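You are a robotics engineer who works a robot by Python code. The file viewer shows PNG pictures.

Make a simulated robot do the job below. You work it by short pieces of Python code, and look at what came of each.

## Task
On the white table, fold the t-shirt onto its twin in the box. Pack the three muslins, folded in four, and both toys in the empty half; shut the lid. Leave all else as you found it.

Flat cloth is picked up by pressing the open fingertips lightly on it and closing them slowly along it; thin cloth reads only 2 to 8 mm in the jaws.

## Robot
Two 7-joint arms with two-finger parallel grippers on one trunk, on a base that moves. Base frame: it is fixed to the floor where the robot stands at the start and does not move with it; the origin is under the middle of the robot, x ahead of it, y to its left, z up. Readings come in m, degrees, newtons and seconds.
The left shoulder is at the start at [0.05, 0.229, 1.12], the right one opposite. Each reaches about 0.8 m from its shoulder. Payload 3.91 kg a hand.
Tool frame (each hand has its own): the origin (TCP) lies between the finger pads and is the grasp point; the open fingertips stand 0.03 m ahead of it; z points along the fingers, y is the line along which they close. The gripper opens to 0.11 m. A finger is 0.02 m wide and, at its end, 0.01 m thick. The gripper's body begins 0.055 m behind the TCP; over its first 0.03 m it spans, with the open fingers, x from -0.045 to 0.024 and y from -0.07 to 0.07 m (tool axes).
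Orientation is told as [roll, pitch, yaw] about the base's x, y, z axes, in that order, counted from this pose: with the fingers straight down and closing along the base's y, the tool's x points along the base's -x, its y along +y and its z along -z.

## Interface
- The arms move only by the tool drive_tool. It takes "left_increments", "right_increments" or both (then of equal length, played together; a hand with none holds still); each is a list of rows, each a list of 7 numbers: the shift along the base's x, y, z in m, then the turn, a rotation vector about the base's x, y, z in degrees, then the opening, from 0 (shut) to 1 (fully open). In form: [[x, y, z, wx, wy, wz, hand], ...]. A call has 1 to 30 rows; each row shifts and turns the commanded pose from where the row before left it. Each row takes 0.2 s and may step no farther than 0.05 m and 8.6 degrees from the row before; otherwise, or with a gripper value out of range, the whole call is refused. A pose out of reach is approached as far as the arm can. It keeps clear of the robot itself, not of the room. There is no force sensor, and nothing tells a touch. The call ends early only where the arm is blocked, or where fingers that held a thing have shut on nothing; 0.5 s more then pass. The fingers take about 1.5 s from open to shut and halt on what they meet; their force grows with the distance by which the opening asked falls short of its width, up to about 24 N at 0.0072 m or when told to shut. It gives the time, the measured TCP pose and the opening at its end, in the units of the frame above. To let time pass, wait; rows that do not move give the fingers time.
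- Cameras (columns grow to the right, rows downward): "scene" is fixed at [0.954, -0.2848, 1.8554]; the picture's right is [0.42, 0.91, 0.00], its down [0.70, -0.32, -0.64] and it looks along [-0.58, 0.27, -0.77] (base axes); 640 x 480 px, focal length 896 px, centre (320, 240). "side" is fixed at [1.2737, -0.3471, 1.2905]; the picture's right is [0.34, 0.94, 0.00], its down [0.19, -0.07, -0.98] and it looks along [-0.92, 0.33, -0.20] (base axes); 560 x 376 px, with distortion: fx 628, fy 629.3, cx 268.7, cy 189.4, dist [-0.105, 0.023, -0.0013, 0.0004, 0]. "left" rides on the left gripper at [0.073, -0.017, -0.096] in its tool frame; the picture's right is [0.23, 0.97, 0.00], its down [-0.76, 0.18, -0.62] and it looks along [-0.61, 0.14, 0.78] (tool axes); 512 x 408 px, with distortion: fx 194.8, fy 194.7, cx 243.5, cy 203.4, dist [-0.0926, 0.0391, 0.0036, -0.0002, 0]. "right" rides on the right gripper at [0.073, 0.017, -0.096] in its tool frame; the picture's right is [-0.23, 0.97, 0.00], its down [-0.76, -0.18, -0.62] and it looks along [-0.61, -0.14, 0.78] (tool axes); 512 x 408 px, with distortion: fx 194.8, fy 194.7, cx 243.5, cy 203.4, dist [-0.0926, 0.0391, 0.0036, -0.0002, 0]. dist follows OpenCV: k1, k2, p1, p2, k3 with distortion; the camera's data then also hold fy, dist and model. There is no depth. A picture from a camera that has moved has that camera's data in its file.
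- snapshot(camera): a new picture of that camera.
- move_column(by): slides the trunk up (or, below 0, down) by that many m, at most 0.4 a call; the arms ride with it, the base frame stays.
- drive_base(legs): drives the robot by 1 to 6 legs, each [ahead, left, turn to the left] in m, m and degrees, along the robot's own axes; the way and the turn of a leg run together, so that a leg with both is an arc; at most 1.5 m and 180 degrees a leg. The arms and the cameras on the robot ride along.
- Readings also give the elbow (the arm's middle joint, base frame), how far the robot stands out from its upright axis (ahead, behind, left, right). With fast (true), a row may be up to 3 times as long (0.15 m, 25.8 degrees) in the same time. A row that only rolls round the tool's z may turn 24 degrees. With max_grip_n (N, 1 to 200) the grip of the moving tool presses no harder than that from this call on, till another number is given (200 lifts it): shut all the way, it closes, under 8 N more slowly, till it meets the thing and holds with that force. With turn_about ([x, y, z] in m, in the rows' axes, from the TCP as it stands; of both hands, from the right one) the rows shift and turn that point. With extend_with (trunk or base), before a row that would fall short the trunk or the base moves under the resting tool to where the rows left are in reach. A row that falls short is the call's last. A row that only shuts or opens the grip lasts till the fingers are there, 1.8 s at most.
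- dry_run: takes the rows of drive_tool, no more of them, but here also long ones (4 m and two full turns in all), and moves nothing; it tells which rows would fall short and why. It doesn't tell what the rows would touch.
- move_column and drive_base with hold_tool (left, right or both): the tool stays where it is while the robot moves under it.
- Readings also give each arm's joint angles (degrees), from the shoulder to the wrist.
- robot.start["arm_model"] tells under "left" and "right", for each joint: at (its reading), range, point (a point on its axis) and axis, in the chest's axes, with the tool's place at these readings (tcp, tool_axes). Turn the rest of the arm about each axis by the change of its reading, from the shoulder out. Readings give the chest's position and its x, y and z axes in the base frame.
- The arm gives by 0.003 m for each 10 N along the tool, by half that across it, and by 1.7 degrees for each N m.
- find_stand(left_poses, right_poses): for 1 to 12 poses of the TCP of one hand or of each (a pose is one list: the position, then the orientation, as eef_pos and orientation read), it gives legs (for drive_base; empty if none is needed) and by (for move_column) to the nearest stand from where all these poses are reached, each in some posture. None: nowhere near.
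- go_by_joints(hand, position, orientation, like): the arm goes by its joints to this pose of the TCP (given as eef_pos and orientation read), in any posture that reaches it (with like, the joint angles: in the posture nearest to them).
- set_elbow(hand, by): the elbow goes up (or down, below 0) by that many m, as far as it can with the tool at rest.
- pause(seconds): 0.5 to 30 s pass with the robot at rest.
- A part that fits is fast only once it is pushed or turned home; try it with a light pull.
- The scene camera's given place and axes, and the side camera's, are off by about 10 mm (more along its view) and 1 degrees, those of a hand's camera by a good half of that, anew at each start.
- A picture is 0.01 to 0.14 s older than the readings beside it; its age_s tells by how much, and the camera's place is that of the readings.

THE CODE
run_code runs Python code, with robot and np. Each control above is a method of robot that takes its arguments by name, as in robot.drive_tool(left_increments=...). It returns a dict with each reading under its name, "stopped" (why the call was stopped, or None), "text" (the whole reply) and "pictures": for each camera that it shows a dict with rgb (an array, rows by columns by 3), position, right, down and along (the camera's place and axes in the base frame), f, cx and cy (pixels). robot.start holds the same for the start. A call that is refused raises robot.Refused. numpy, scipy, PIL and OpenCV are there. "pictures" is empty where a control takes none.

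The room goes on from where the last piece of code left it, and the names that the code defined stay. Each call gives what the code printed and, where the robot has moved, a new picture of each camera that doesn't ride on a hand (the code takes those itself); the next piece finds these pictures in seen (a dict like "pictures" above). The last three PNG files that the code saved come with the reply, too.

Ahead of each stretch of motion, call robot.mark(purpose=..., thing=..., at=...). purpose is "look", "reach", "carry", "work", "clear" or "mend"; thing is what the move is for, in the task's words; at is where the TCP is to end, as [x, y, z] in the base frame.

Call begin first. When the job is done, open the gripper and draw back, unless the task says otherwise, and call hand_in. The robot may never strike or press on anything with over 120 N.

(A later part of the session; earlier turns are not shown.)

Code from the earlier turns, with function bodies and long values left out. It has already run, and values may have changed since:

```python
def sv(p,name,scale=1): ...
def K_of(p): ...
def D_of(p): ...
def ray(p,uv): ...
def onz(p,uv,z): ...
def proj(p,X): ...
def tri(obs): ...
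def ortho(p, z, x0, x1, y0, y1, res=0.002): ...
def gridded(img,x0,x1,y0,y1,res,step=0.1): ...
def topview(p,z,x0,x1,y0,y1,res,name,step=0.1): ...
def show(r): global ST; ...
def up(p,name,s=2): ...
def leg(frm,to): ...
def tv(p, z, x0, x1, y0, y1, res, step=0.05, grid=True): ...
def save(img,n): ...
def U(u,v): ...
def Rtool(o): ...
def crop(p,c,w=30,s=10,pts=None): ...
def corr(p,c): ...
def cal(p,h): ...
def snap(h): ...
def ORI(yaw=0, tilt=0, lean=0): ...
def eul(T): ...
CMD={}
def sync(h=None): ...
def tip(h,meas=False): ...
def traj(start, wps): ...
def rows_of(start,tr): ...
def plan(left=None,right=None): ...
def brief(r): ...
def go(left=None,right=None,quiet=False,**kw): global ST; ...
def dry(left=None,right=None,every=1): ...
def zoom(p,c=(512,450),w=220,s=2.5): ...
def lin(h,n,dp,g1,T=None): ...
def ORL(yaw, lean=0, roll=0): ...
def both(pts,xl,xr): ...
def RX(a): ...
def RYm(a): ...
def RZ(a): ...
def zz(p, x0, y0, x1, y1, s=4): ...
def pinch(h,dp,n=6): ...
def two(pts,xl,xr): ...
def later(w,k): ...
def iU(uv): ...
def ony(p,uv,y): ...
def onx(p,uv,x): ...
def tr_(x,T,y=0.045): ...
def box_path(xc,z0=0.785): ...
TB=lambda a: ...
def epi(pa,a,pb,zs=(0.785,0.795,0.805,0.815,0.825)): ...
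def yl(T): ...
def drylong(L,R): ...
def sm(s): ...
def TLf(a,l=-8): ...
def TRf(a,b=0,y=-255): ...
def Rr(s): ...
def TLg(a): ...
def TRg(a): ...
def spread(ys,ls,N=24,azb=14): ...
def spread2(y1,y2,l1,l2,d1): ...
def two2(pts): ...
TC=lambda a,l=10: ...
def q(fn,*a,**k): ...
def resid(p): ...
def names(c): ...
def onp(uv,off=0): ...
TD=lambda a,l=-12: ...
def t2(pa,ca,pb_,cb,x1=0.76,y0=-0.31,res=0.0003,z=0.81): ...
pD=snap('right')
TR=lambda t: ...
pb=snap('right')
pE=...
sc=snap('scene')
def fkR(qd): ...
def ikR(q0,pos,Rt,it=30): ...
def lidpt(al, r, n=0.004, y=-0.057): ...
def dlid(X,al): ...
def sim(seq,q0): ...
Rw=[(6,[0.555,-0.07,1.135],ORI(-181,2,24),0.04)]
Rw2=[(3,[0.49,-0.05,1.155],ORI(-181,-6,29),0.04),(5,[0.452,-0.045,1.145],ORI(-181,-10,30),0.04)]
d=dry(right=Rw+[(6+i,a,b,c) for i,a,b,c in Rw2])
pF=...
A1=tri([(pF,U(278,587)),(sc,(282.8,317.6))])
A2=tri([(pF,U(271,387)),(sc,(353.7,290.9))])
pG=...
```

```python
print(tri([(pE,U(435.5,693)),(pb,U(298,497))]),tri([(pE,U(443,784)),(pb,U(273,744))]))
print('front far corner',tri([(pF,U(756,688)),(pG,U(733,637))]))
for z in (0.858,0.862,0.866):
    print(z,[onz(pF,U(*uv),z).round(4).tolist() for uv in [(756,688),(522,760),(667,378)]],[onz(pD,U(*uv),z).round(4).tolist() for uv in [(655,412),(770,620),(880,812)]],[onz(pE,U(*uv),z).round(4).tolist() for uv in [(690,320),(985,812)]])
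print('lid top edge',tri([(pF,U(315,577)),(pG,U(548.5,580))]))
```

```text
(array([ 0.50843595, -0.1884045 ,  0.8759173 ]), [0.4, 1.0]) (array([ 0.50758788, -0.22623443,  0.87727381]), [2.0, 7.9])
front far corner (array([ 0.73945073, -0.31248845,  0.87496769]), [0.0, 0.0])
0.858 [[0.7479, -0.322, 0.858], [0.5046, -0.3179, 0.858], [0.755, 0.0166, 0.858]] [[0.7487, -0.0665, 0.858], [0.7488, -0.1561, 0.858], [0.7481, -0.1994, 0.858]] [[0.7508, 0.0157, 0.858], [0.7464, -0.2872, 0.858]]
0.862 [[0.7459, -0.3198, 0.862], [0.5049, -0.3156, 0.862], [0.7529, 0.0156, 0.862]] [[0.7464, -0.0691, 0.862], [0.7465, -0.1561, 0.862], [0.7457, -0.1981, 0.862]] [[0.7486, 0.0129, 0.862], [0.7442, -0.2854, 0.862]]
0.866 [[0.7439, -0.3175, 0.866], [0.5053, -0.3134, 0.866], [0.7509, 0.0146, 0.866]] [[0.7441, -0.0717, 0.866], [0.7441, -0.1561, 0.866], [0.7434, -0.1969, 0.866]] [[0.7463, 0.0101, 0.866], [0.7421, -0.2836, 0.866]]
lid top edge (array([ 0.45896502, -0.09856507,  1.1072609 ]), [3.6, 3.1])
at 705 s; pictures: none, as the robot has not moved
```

```python
HX,HZ=0.506,0.868
def fork(al):
    s=(al+11)/101; t=-10+70*s; ph=np.radians(al-t); d=0.020-0.008*np.clip(s,0,1)**2
    g=max(0.0135,(0.012+(d+0.005)*abs(np.sin(ph)))/np.cos(ph))
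    r=0.26-d*np.cos(ph)-g/2*np.sin(ph); n=0.001-d*np.sin(ph)+g/2*np.cos(ph)
    n-=0.0035*np.clip((5-al)/16,0,1)   # centred on the handle while it leans back
    return lidpt(al,r,n,-0.062),RZ(-1.3)@ORI(-180,t,30),g
for al in (-11,0,30,60,80,90): print(al,fork(al)[0].round(4),round(fork(al)[2],4))
P0,T0_,g0=fork(-11)
Rw=[(2,P0-0.028*T0_[:,2],T0_,0.03),(5,P0,T0_,0.022),(7,P0,T0_,g0)]
als=[-9,-5,0,6,12,18,24,30,36,42,48,54,60,65,70,74,78,81,84,86,88,89,90]
d=dry(right=Rw+[(8+i,)+fork(a) for i,a in enumerate(als)])
if 'every row' in d['text']:
    go(right=Rw,max_grip_n=8); pb=snap('right'); save(zz(pb,400,300,700,700,2.4),'a.png')
```

```text
-11 [ 0.4557 -0.062   1.1028] 0.0135
0 [ 0.5002 -0.062   1.1078] 0.0135
30 [ 0.6211 -0.062   1.0786] 0.0171
60 [ 0.7125 -0.062   0.993 ] 0.0208
80 [ 0.7442 -0.062   0.9152] 0.0229
90 [ 0.7497 -0.062   0.8732] 0.0237
rows 30 every 1 every row is in reach
t=707.7 stopped=None
 left tip [ 1.4199 -0.0297  0.9996] (cmd [ 1.42 -0.03  1.  ]) ori [41.6, 5.5, 83.9] grip 0.0496 elbow [1.5609, 0.2709, 1.144] q [101.6, 68.9, -98.5, 72.0, -44.9, 90.8, -3.8]
 right tip [ 0.4555 -0.0618  1.1024] (cmd [ 0.4557 -0.062   1.1028]) ori [-11.7, 29.8, 82.7] grip 0.0132 elbow [0.528, 0.302, 1.1621] q [112.6, 74.4, -85.1, 58.1, -82.7, 88.5, -10.2]
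at 708 s; pictures: scene, side, a.png
```

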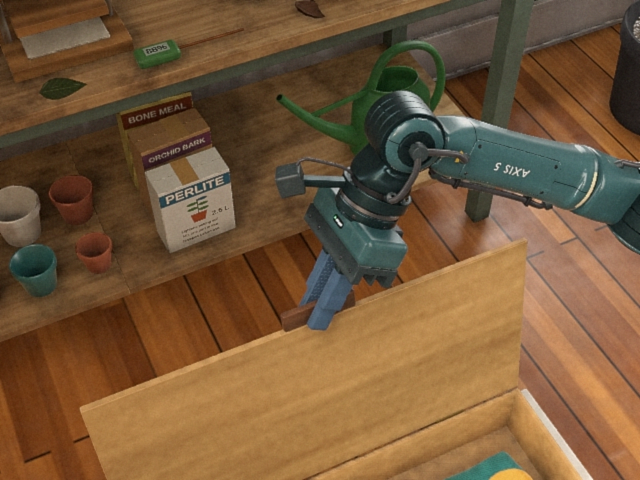

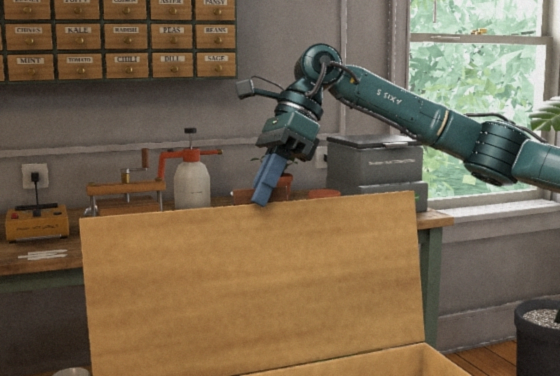

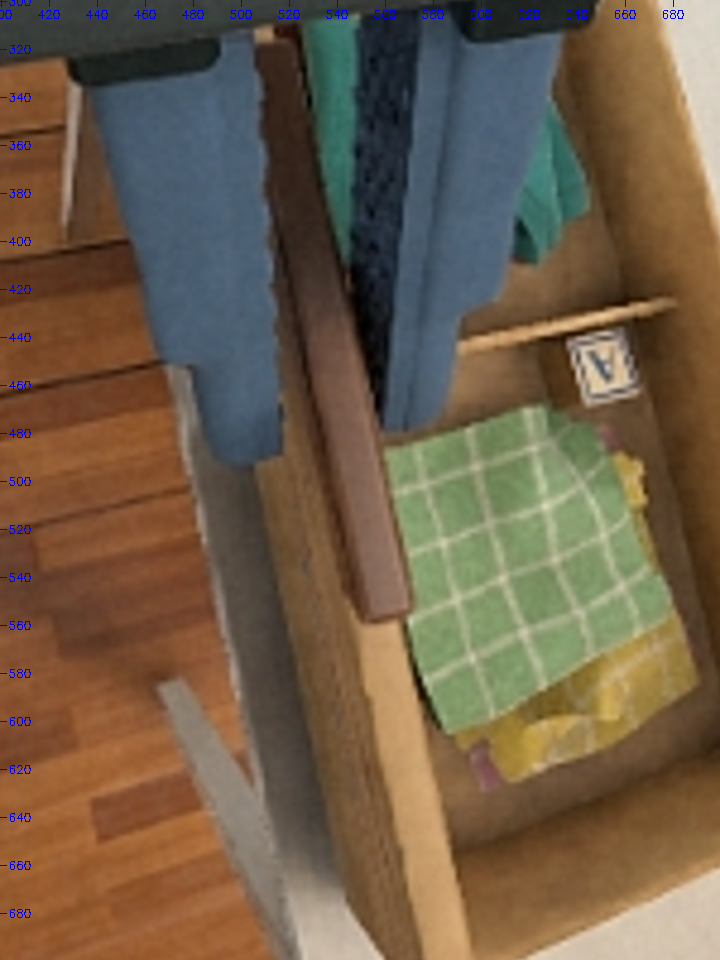

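```python
robot.mark(purpose='work',thing='lid',at=[0.772,-0.047,0.886])
A1=[-9,-5,0,6,12,18,24,30,36,41,45]
go(right=[(1+i,)+fork(a) for i,a in enumerate(A1)],max_grip_n=200)
pH=snap('right'); up(pH,'r.png'); save(zz(pH,400,300,700,700,2.4),'a.png')
def tabpx(p_,al):
    return [iU(proj(p_,RZ(-1.3)@(lidpt(al,0.26,n,y)-[0.506,-0.057,0])+[0.506,-0.057,0])[0]) for y,n in ((-0.095,0.001),(-0.095,0.007),(-0.018,0.001),(-0.018,0.007))]
print(np.round(tabpx(pb,-11)),np.round(tabpx(pH,45)))
```

```text
t=710.3 stopped=None
 left tip [ 1.4201 -0.0298  0.9995] (cmd [ 1.42 -0.03  1.  ]) ori [41.6, 5.5, 83.9] grip 0.0496 elbow [1.561, 0.2711, 1.1451] q [101.5, 69.0, -98.6, 72.0, -44.9, 90.6, -3.9]
 right tip [ 0.6726 -0.0608  1.0414] (cmd [ 0.6723 -0.062   1.0418]) ori [32.5, 26.2, 104.1] grip 0.0200 elbow [0.5501, 0.252, 1.1681] q [108.4, 64.4, -95.5, 114.5, -119.2, 96.2, 39.2]
[[[574. 551.]]

 [[555. 556.]]

 [[524. 314.]]

 [[506. 317.]]] [[[593. 563.]]

 [[577. 569.]]

 [[543. 330.]]

 [[527. 331.]]]
at 710 s; pictures: scene, side, r.png, a.png
```

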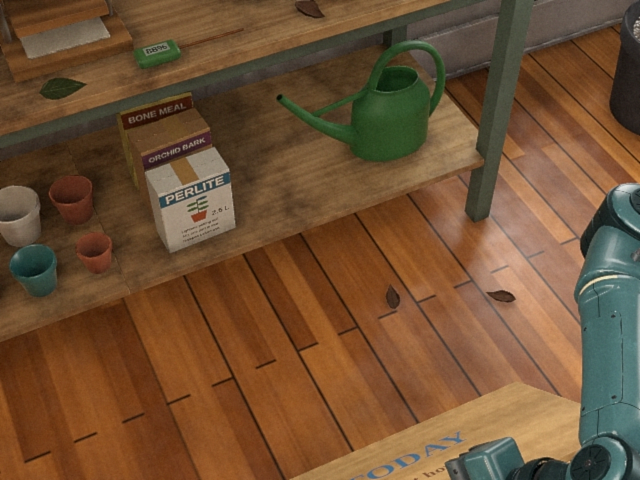

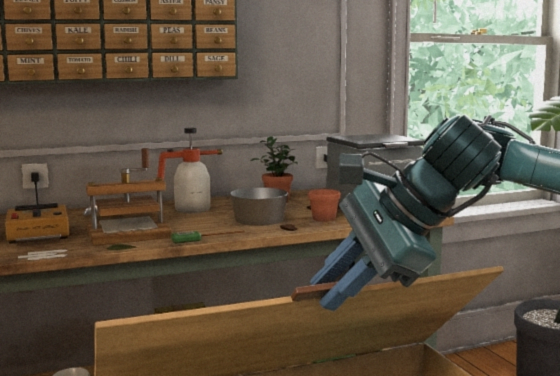

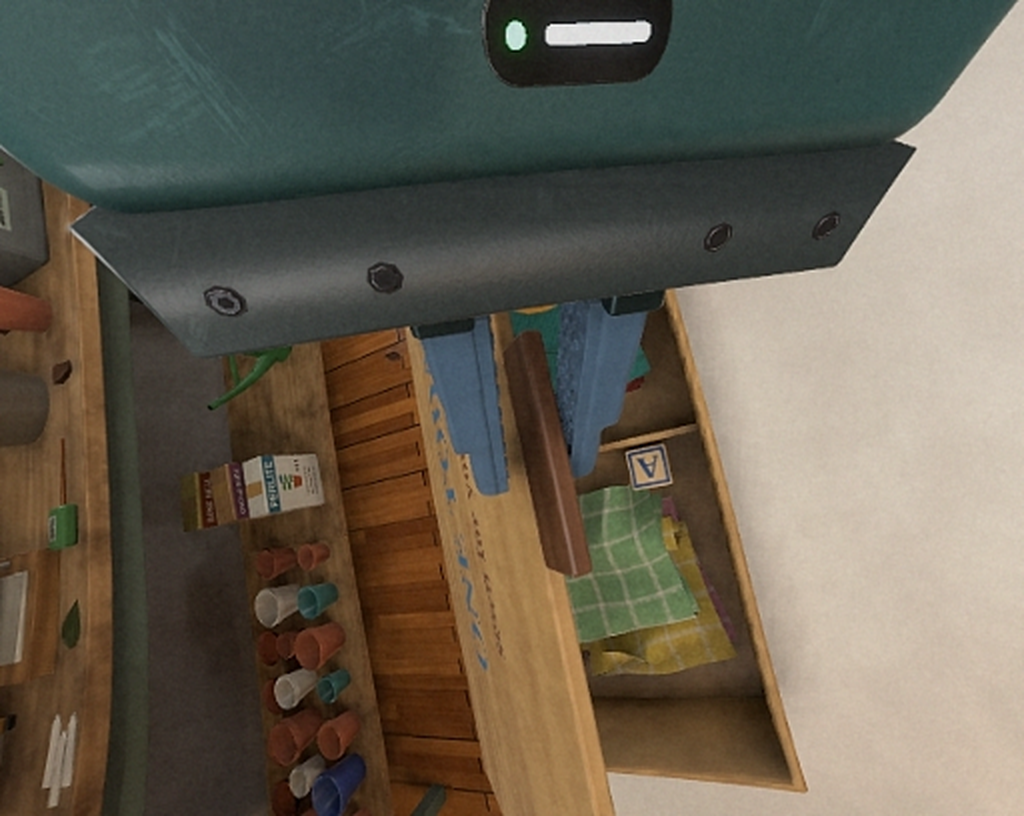

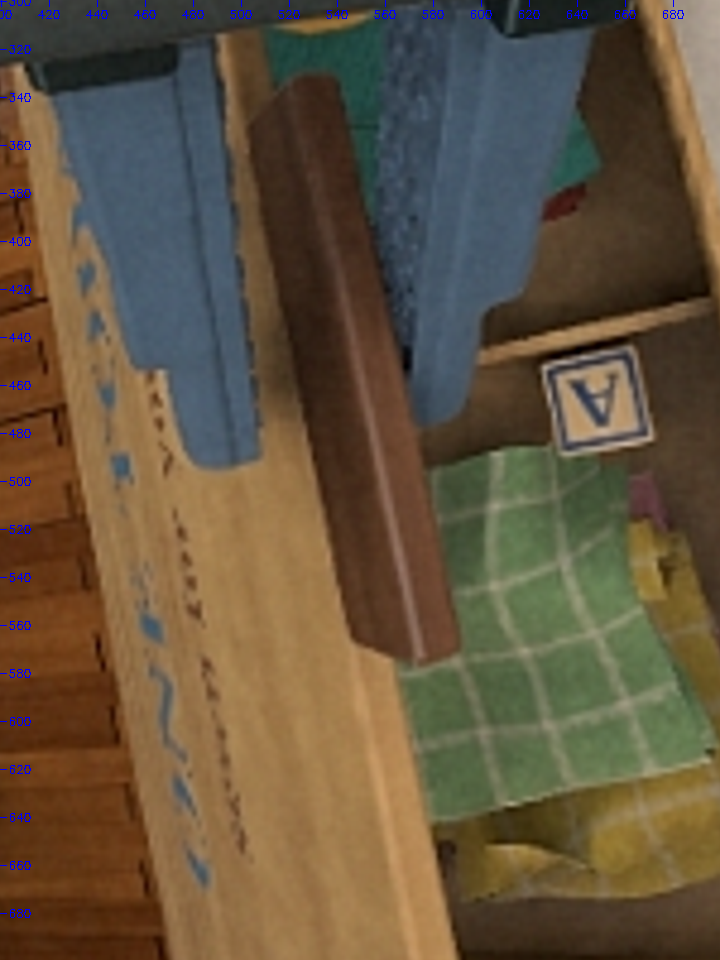

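```python
A2=[48,53,59,65,70,75,79,82]
Rw=[(1+i,)+fork(a) for i,a in enumerate(A2)]
d=dry(right=Rw+[(9,)+fork(86),(10,)+fork(91)])
if 'every row' in d['text']:
    go(right=Rw)
    pI=snap('right'); up(pI,'r.png'); save(zz(pI,400,300,700,700,2.4),'a.png'); print(np.round(tabpx(pI,82)).reshape(-1,2))
```

```text
rows 10 every 1 every row is in reach
t=712.4 stopped=None
 left tip [ 1.4199 -0.0299  0.9997] (cmd [ 1.42 -0.03  1.  ]) ori [41.6, 5.5, 83.9] grip 0.0496 elbow [1.561, 0.2711, 1.1451] q [101.5, 68.9, -98.6, 72.0, -44.9, 90.6, -3.9]
 right tip [ 0.7461 -0.0607  0.9061] (cmd [ 0.7459 -0.062   0.9069]) ori [58.0, 16.9, 113.8] grip 0.0232 elbow [0.65, 0.1392, 1.1511] q [98.7, 36.5, -120.7, 111.7, -136.3, 105.8, 64.2]
[[597. 565.]
 [583. 571.]
 [549. 339.]
 [535. 339.]]
at 712 s; pictures: scene, side, r.png, a.png
```

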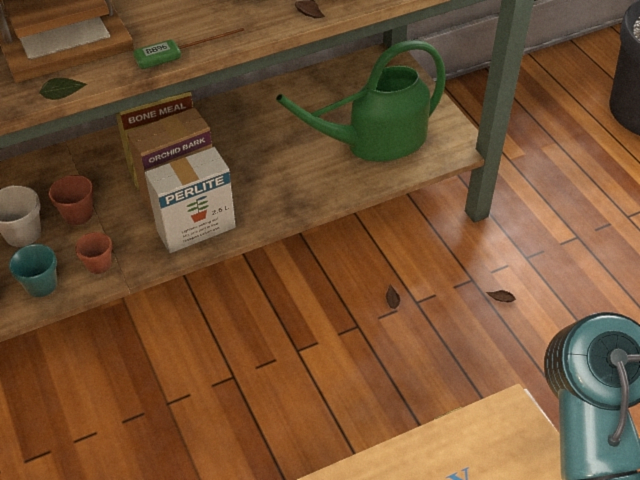

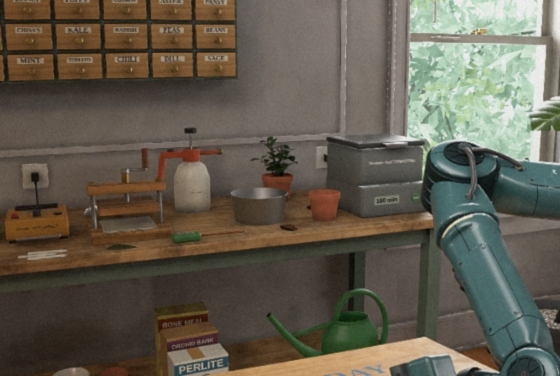

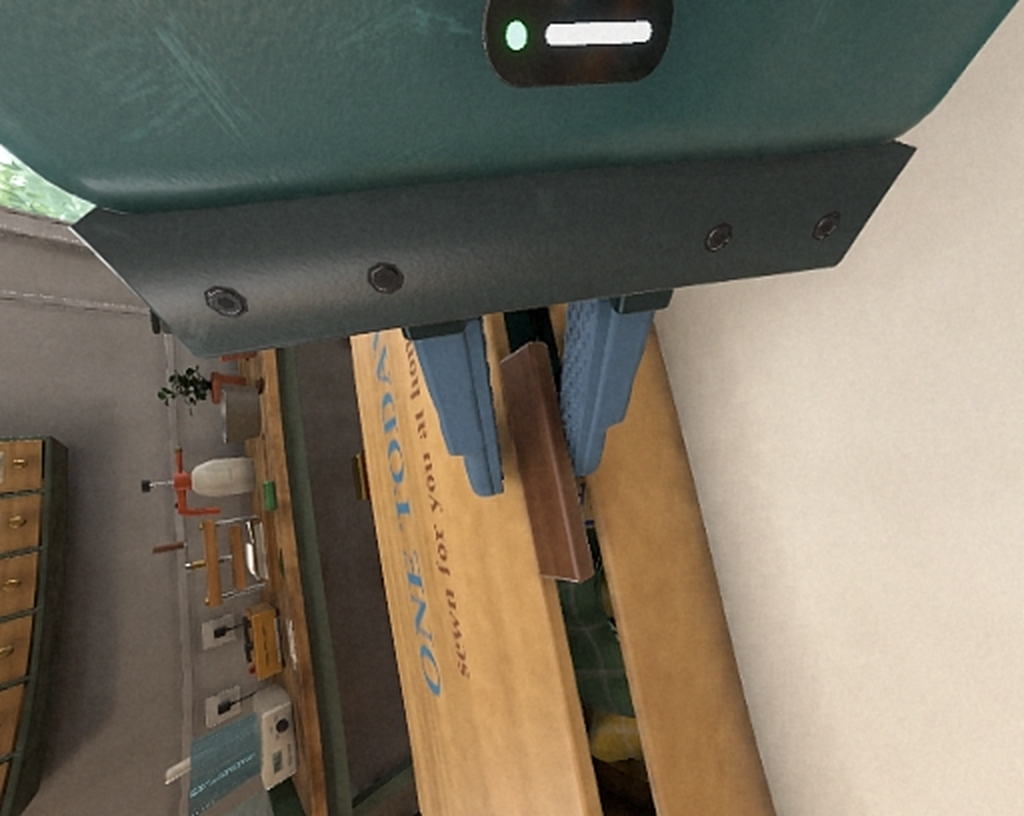

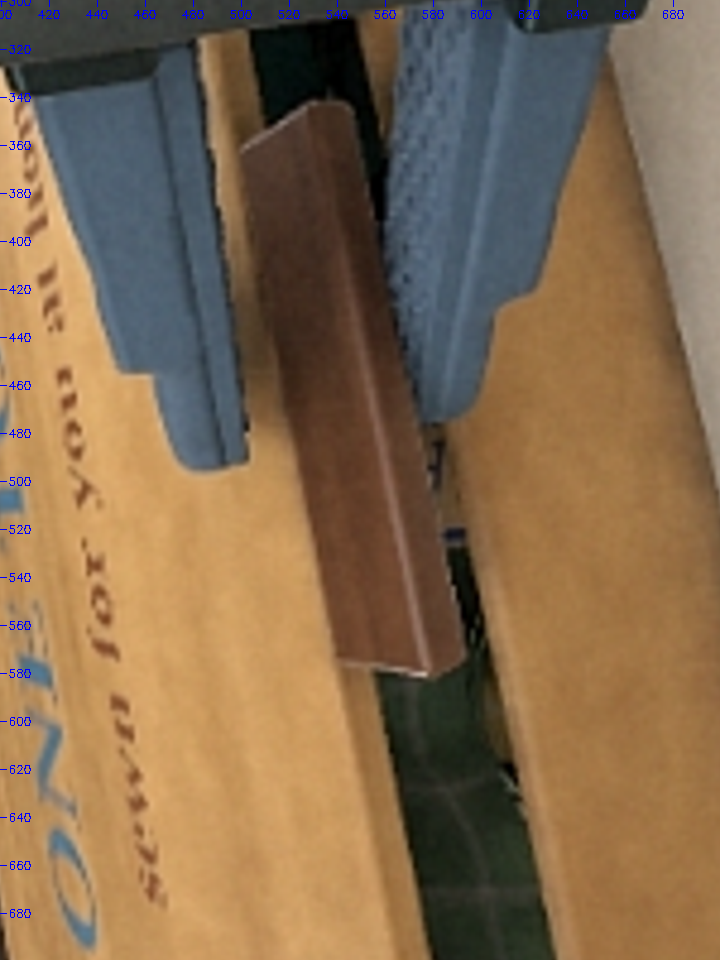

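```python
print([onz(pI,U(*uv),0.777).round(4) for uv in [(657,330),(700,500),(772,810)]],[onx(pI,U(*uv),0.745).round(4) for uv in [(556,320),(607,545),(668,810)]])
Rw=[(1+i,)+fork(a) for i,a in enumerate([84,85.5,87,88,89,89.7,90.3])]
go(right=Rw)
pJ=snap('right'); up(pJ,'r.png'); save(zz(pJ,400,300,700,700,2.4),'a.png'); print(np.round(tabpx(pJ,90)).reshape(-1,2))
```

```text
[array([0.7417, 0.0016, 0.777 ]), array([ 0.7401, -0.1059,  0.777 ]), array([ 0.7344, -0.2807,  0.777 ])] [array([ 0.745 , -0.0048,  0.8758]), array([ 0.745 , -0.1026,  0.8769]), array([ 0.745 , -0.205 ,  0.8771])]
t=714.0 stopped=None
 left tip [ 1.42   -0.0293  0.9998] (cmd [ 1.42 -0.03  1.  ]) ori [41.6, 5.5, 83.9] grip 0.0496 elbow [1.561, 0.2711, 1.1451] q [101.5, 69.0, -98.6, 72.0, -44.9, 90.6, -3.9]
 right tip [ 0.7494 -0.0611  0.8744] (cmd [ 0.7497 -0.062   0.872 ]) ori [64.0, 14.6, 115.6] grip 0.0236 elbow [0.6746, 0.1229, 1.1279] q [93.6, 31.2, -124.3, 106.9, -140.1, 108.2, 66.4]
[[601. 561.]
 [588. 567.]
 [553. 339.]
 [540. 338.]]
at 714 s; pictures: scene, side, r.png, a.png
```

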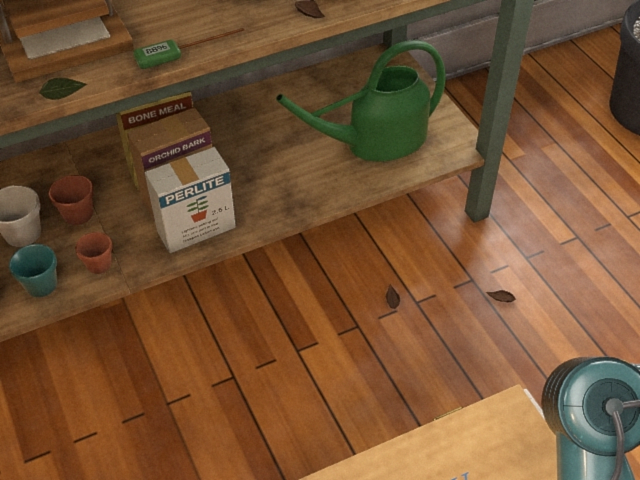

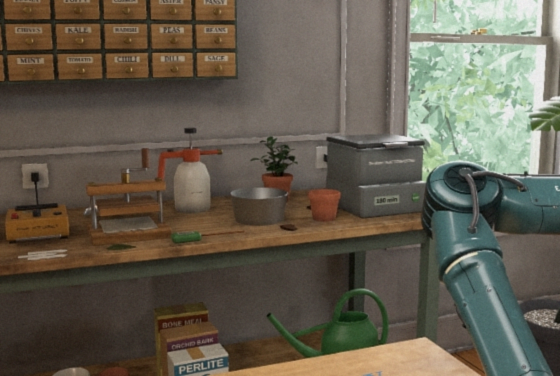

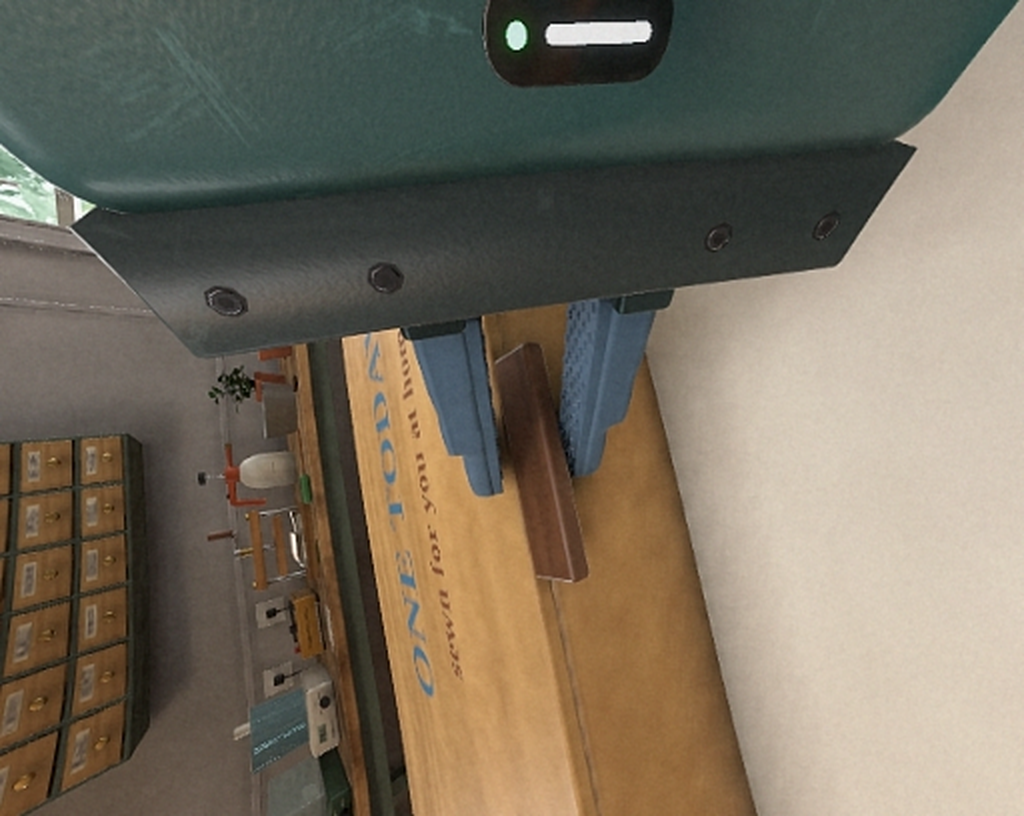

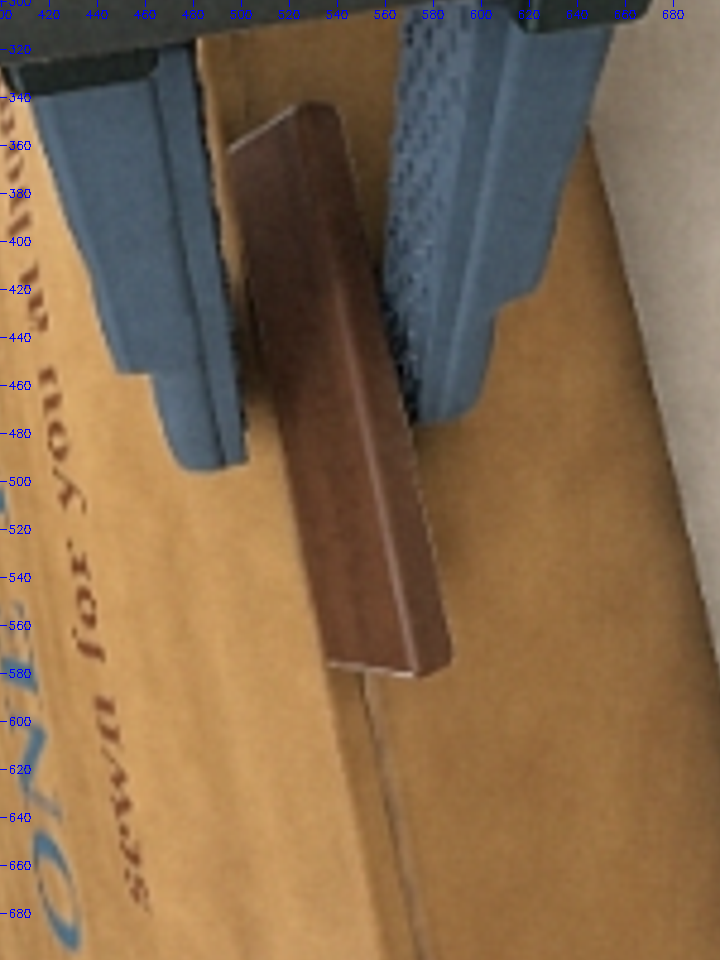

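```python
T_=CMD['right'][1]
Rw=[(2,[0.757,-0.060,0.8755],T_,0.036),(5,[0.795,-0.052,0.885],T_,0.06),(12,[0.88,-0.04,1.0],RZ(-1.3)@ORI(-180,35,20),0.11)]
Lw=[(12,tip('left'),CMD['left'][1],0.11)]
d=dry(left=Lw,right=Rw)
if 'every row' in d['text']:
    robot.mark(purpose='clear',thing='lid',at=[0.896,-0.03,1.023])
    go(left=Lw,right=Rw)
    pK=snap('right'); up(pK,'r.png'); pL=snap('left'); up(pL,'l.png')
```

```text
rows 12 every 1 every row is in reach
t=717.0 stopped=None
 left tip [ 1.42   -0.0297  0.9993] (cmd [ 1.42 -0.03  1.  ]) ori [41.6, 5.4, 83.9] grip 0.1096 elbow [1.5611, 0.2699, 1.1439] q [101.6, 68.9, -98.5, 71.9, -44.9, 90.8, -3.8]
 right tip [ 0.8798 -0.0391  1.0002] (cmd [ 0.88 -0.04  1.  ]) ori [36.7, 16.4, 100.6] grip 0.1096 elbow [0.727, 0.131, 1.2498] q [117.4, 21.2, -113.0, 103.9, -95.8, 101.0, 70.6]
at 717 s; pictures: scene, side, r.png, l.png
```

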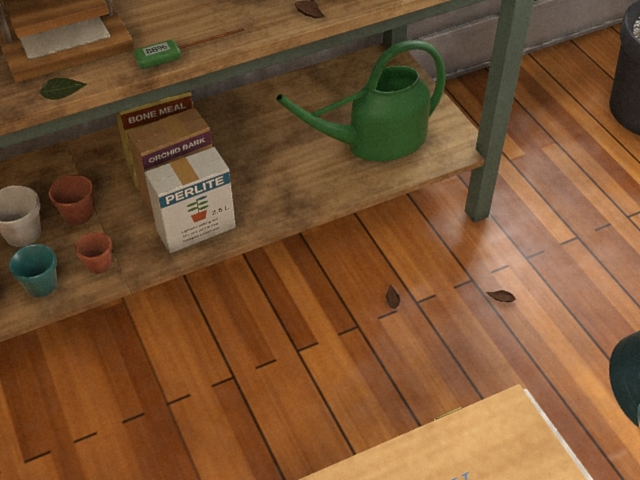

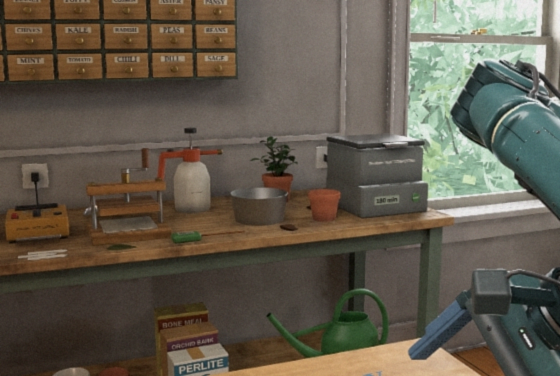

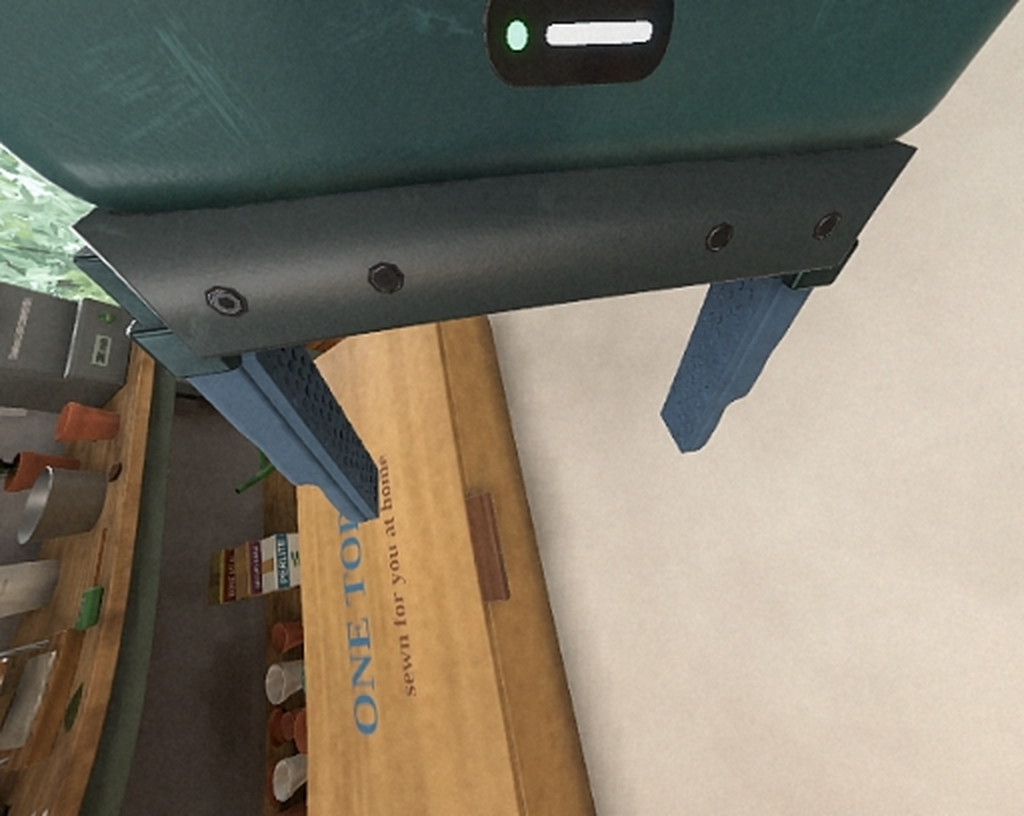

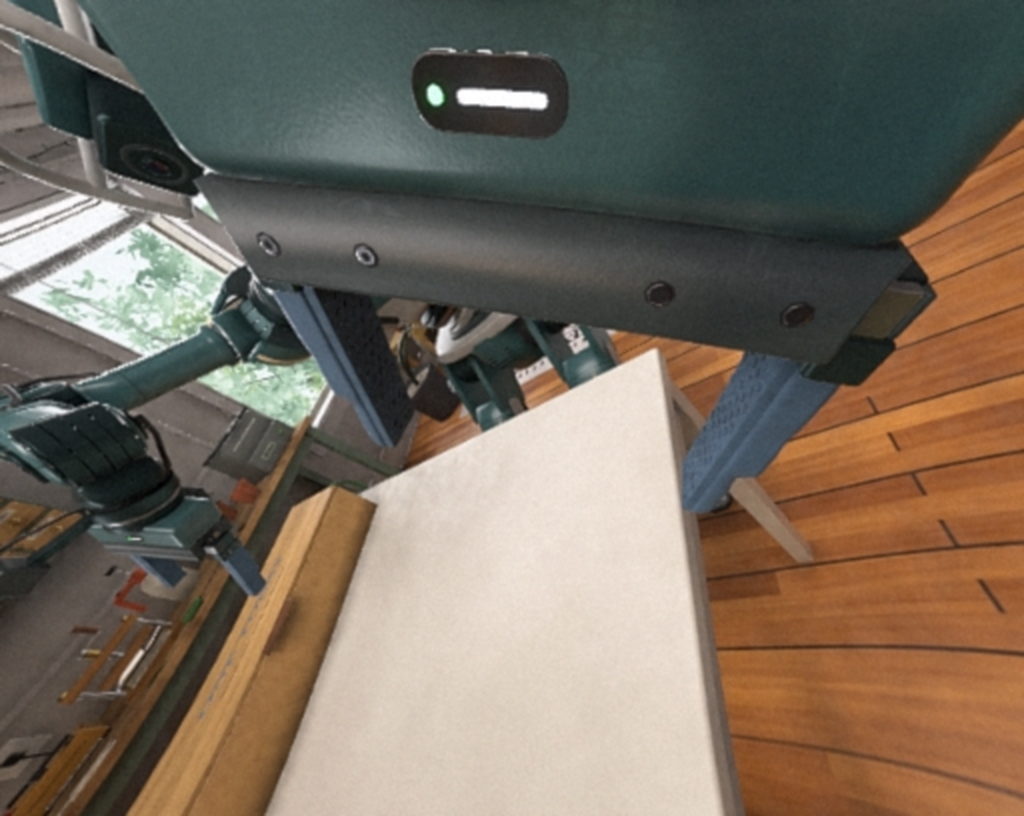

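Request:
hand_in()

```text
Handed in.
```

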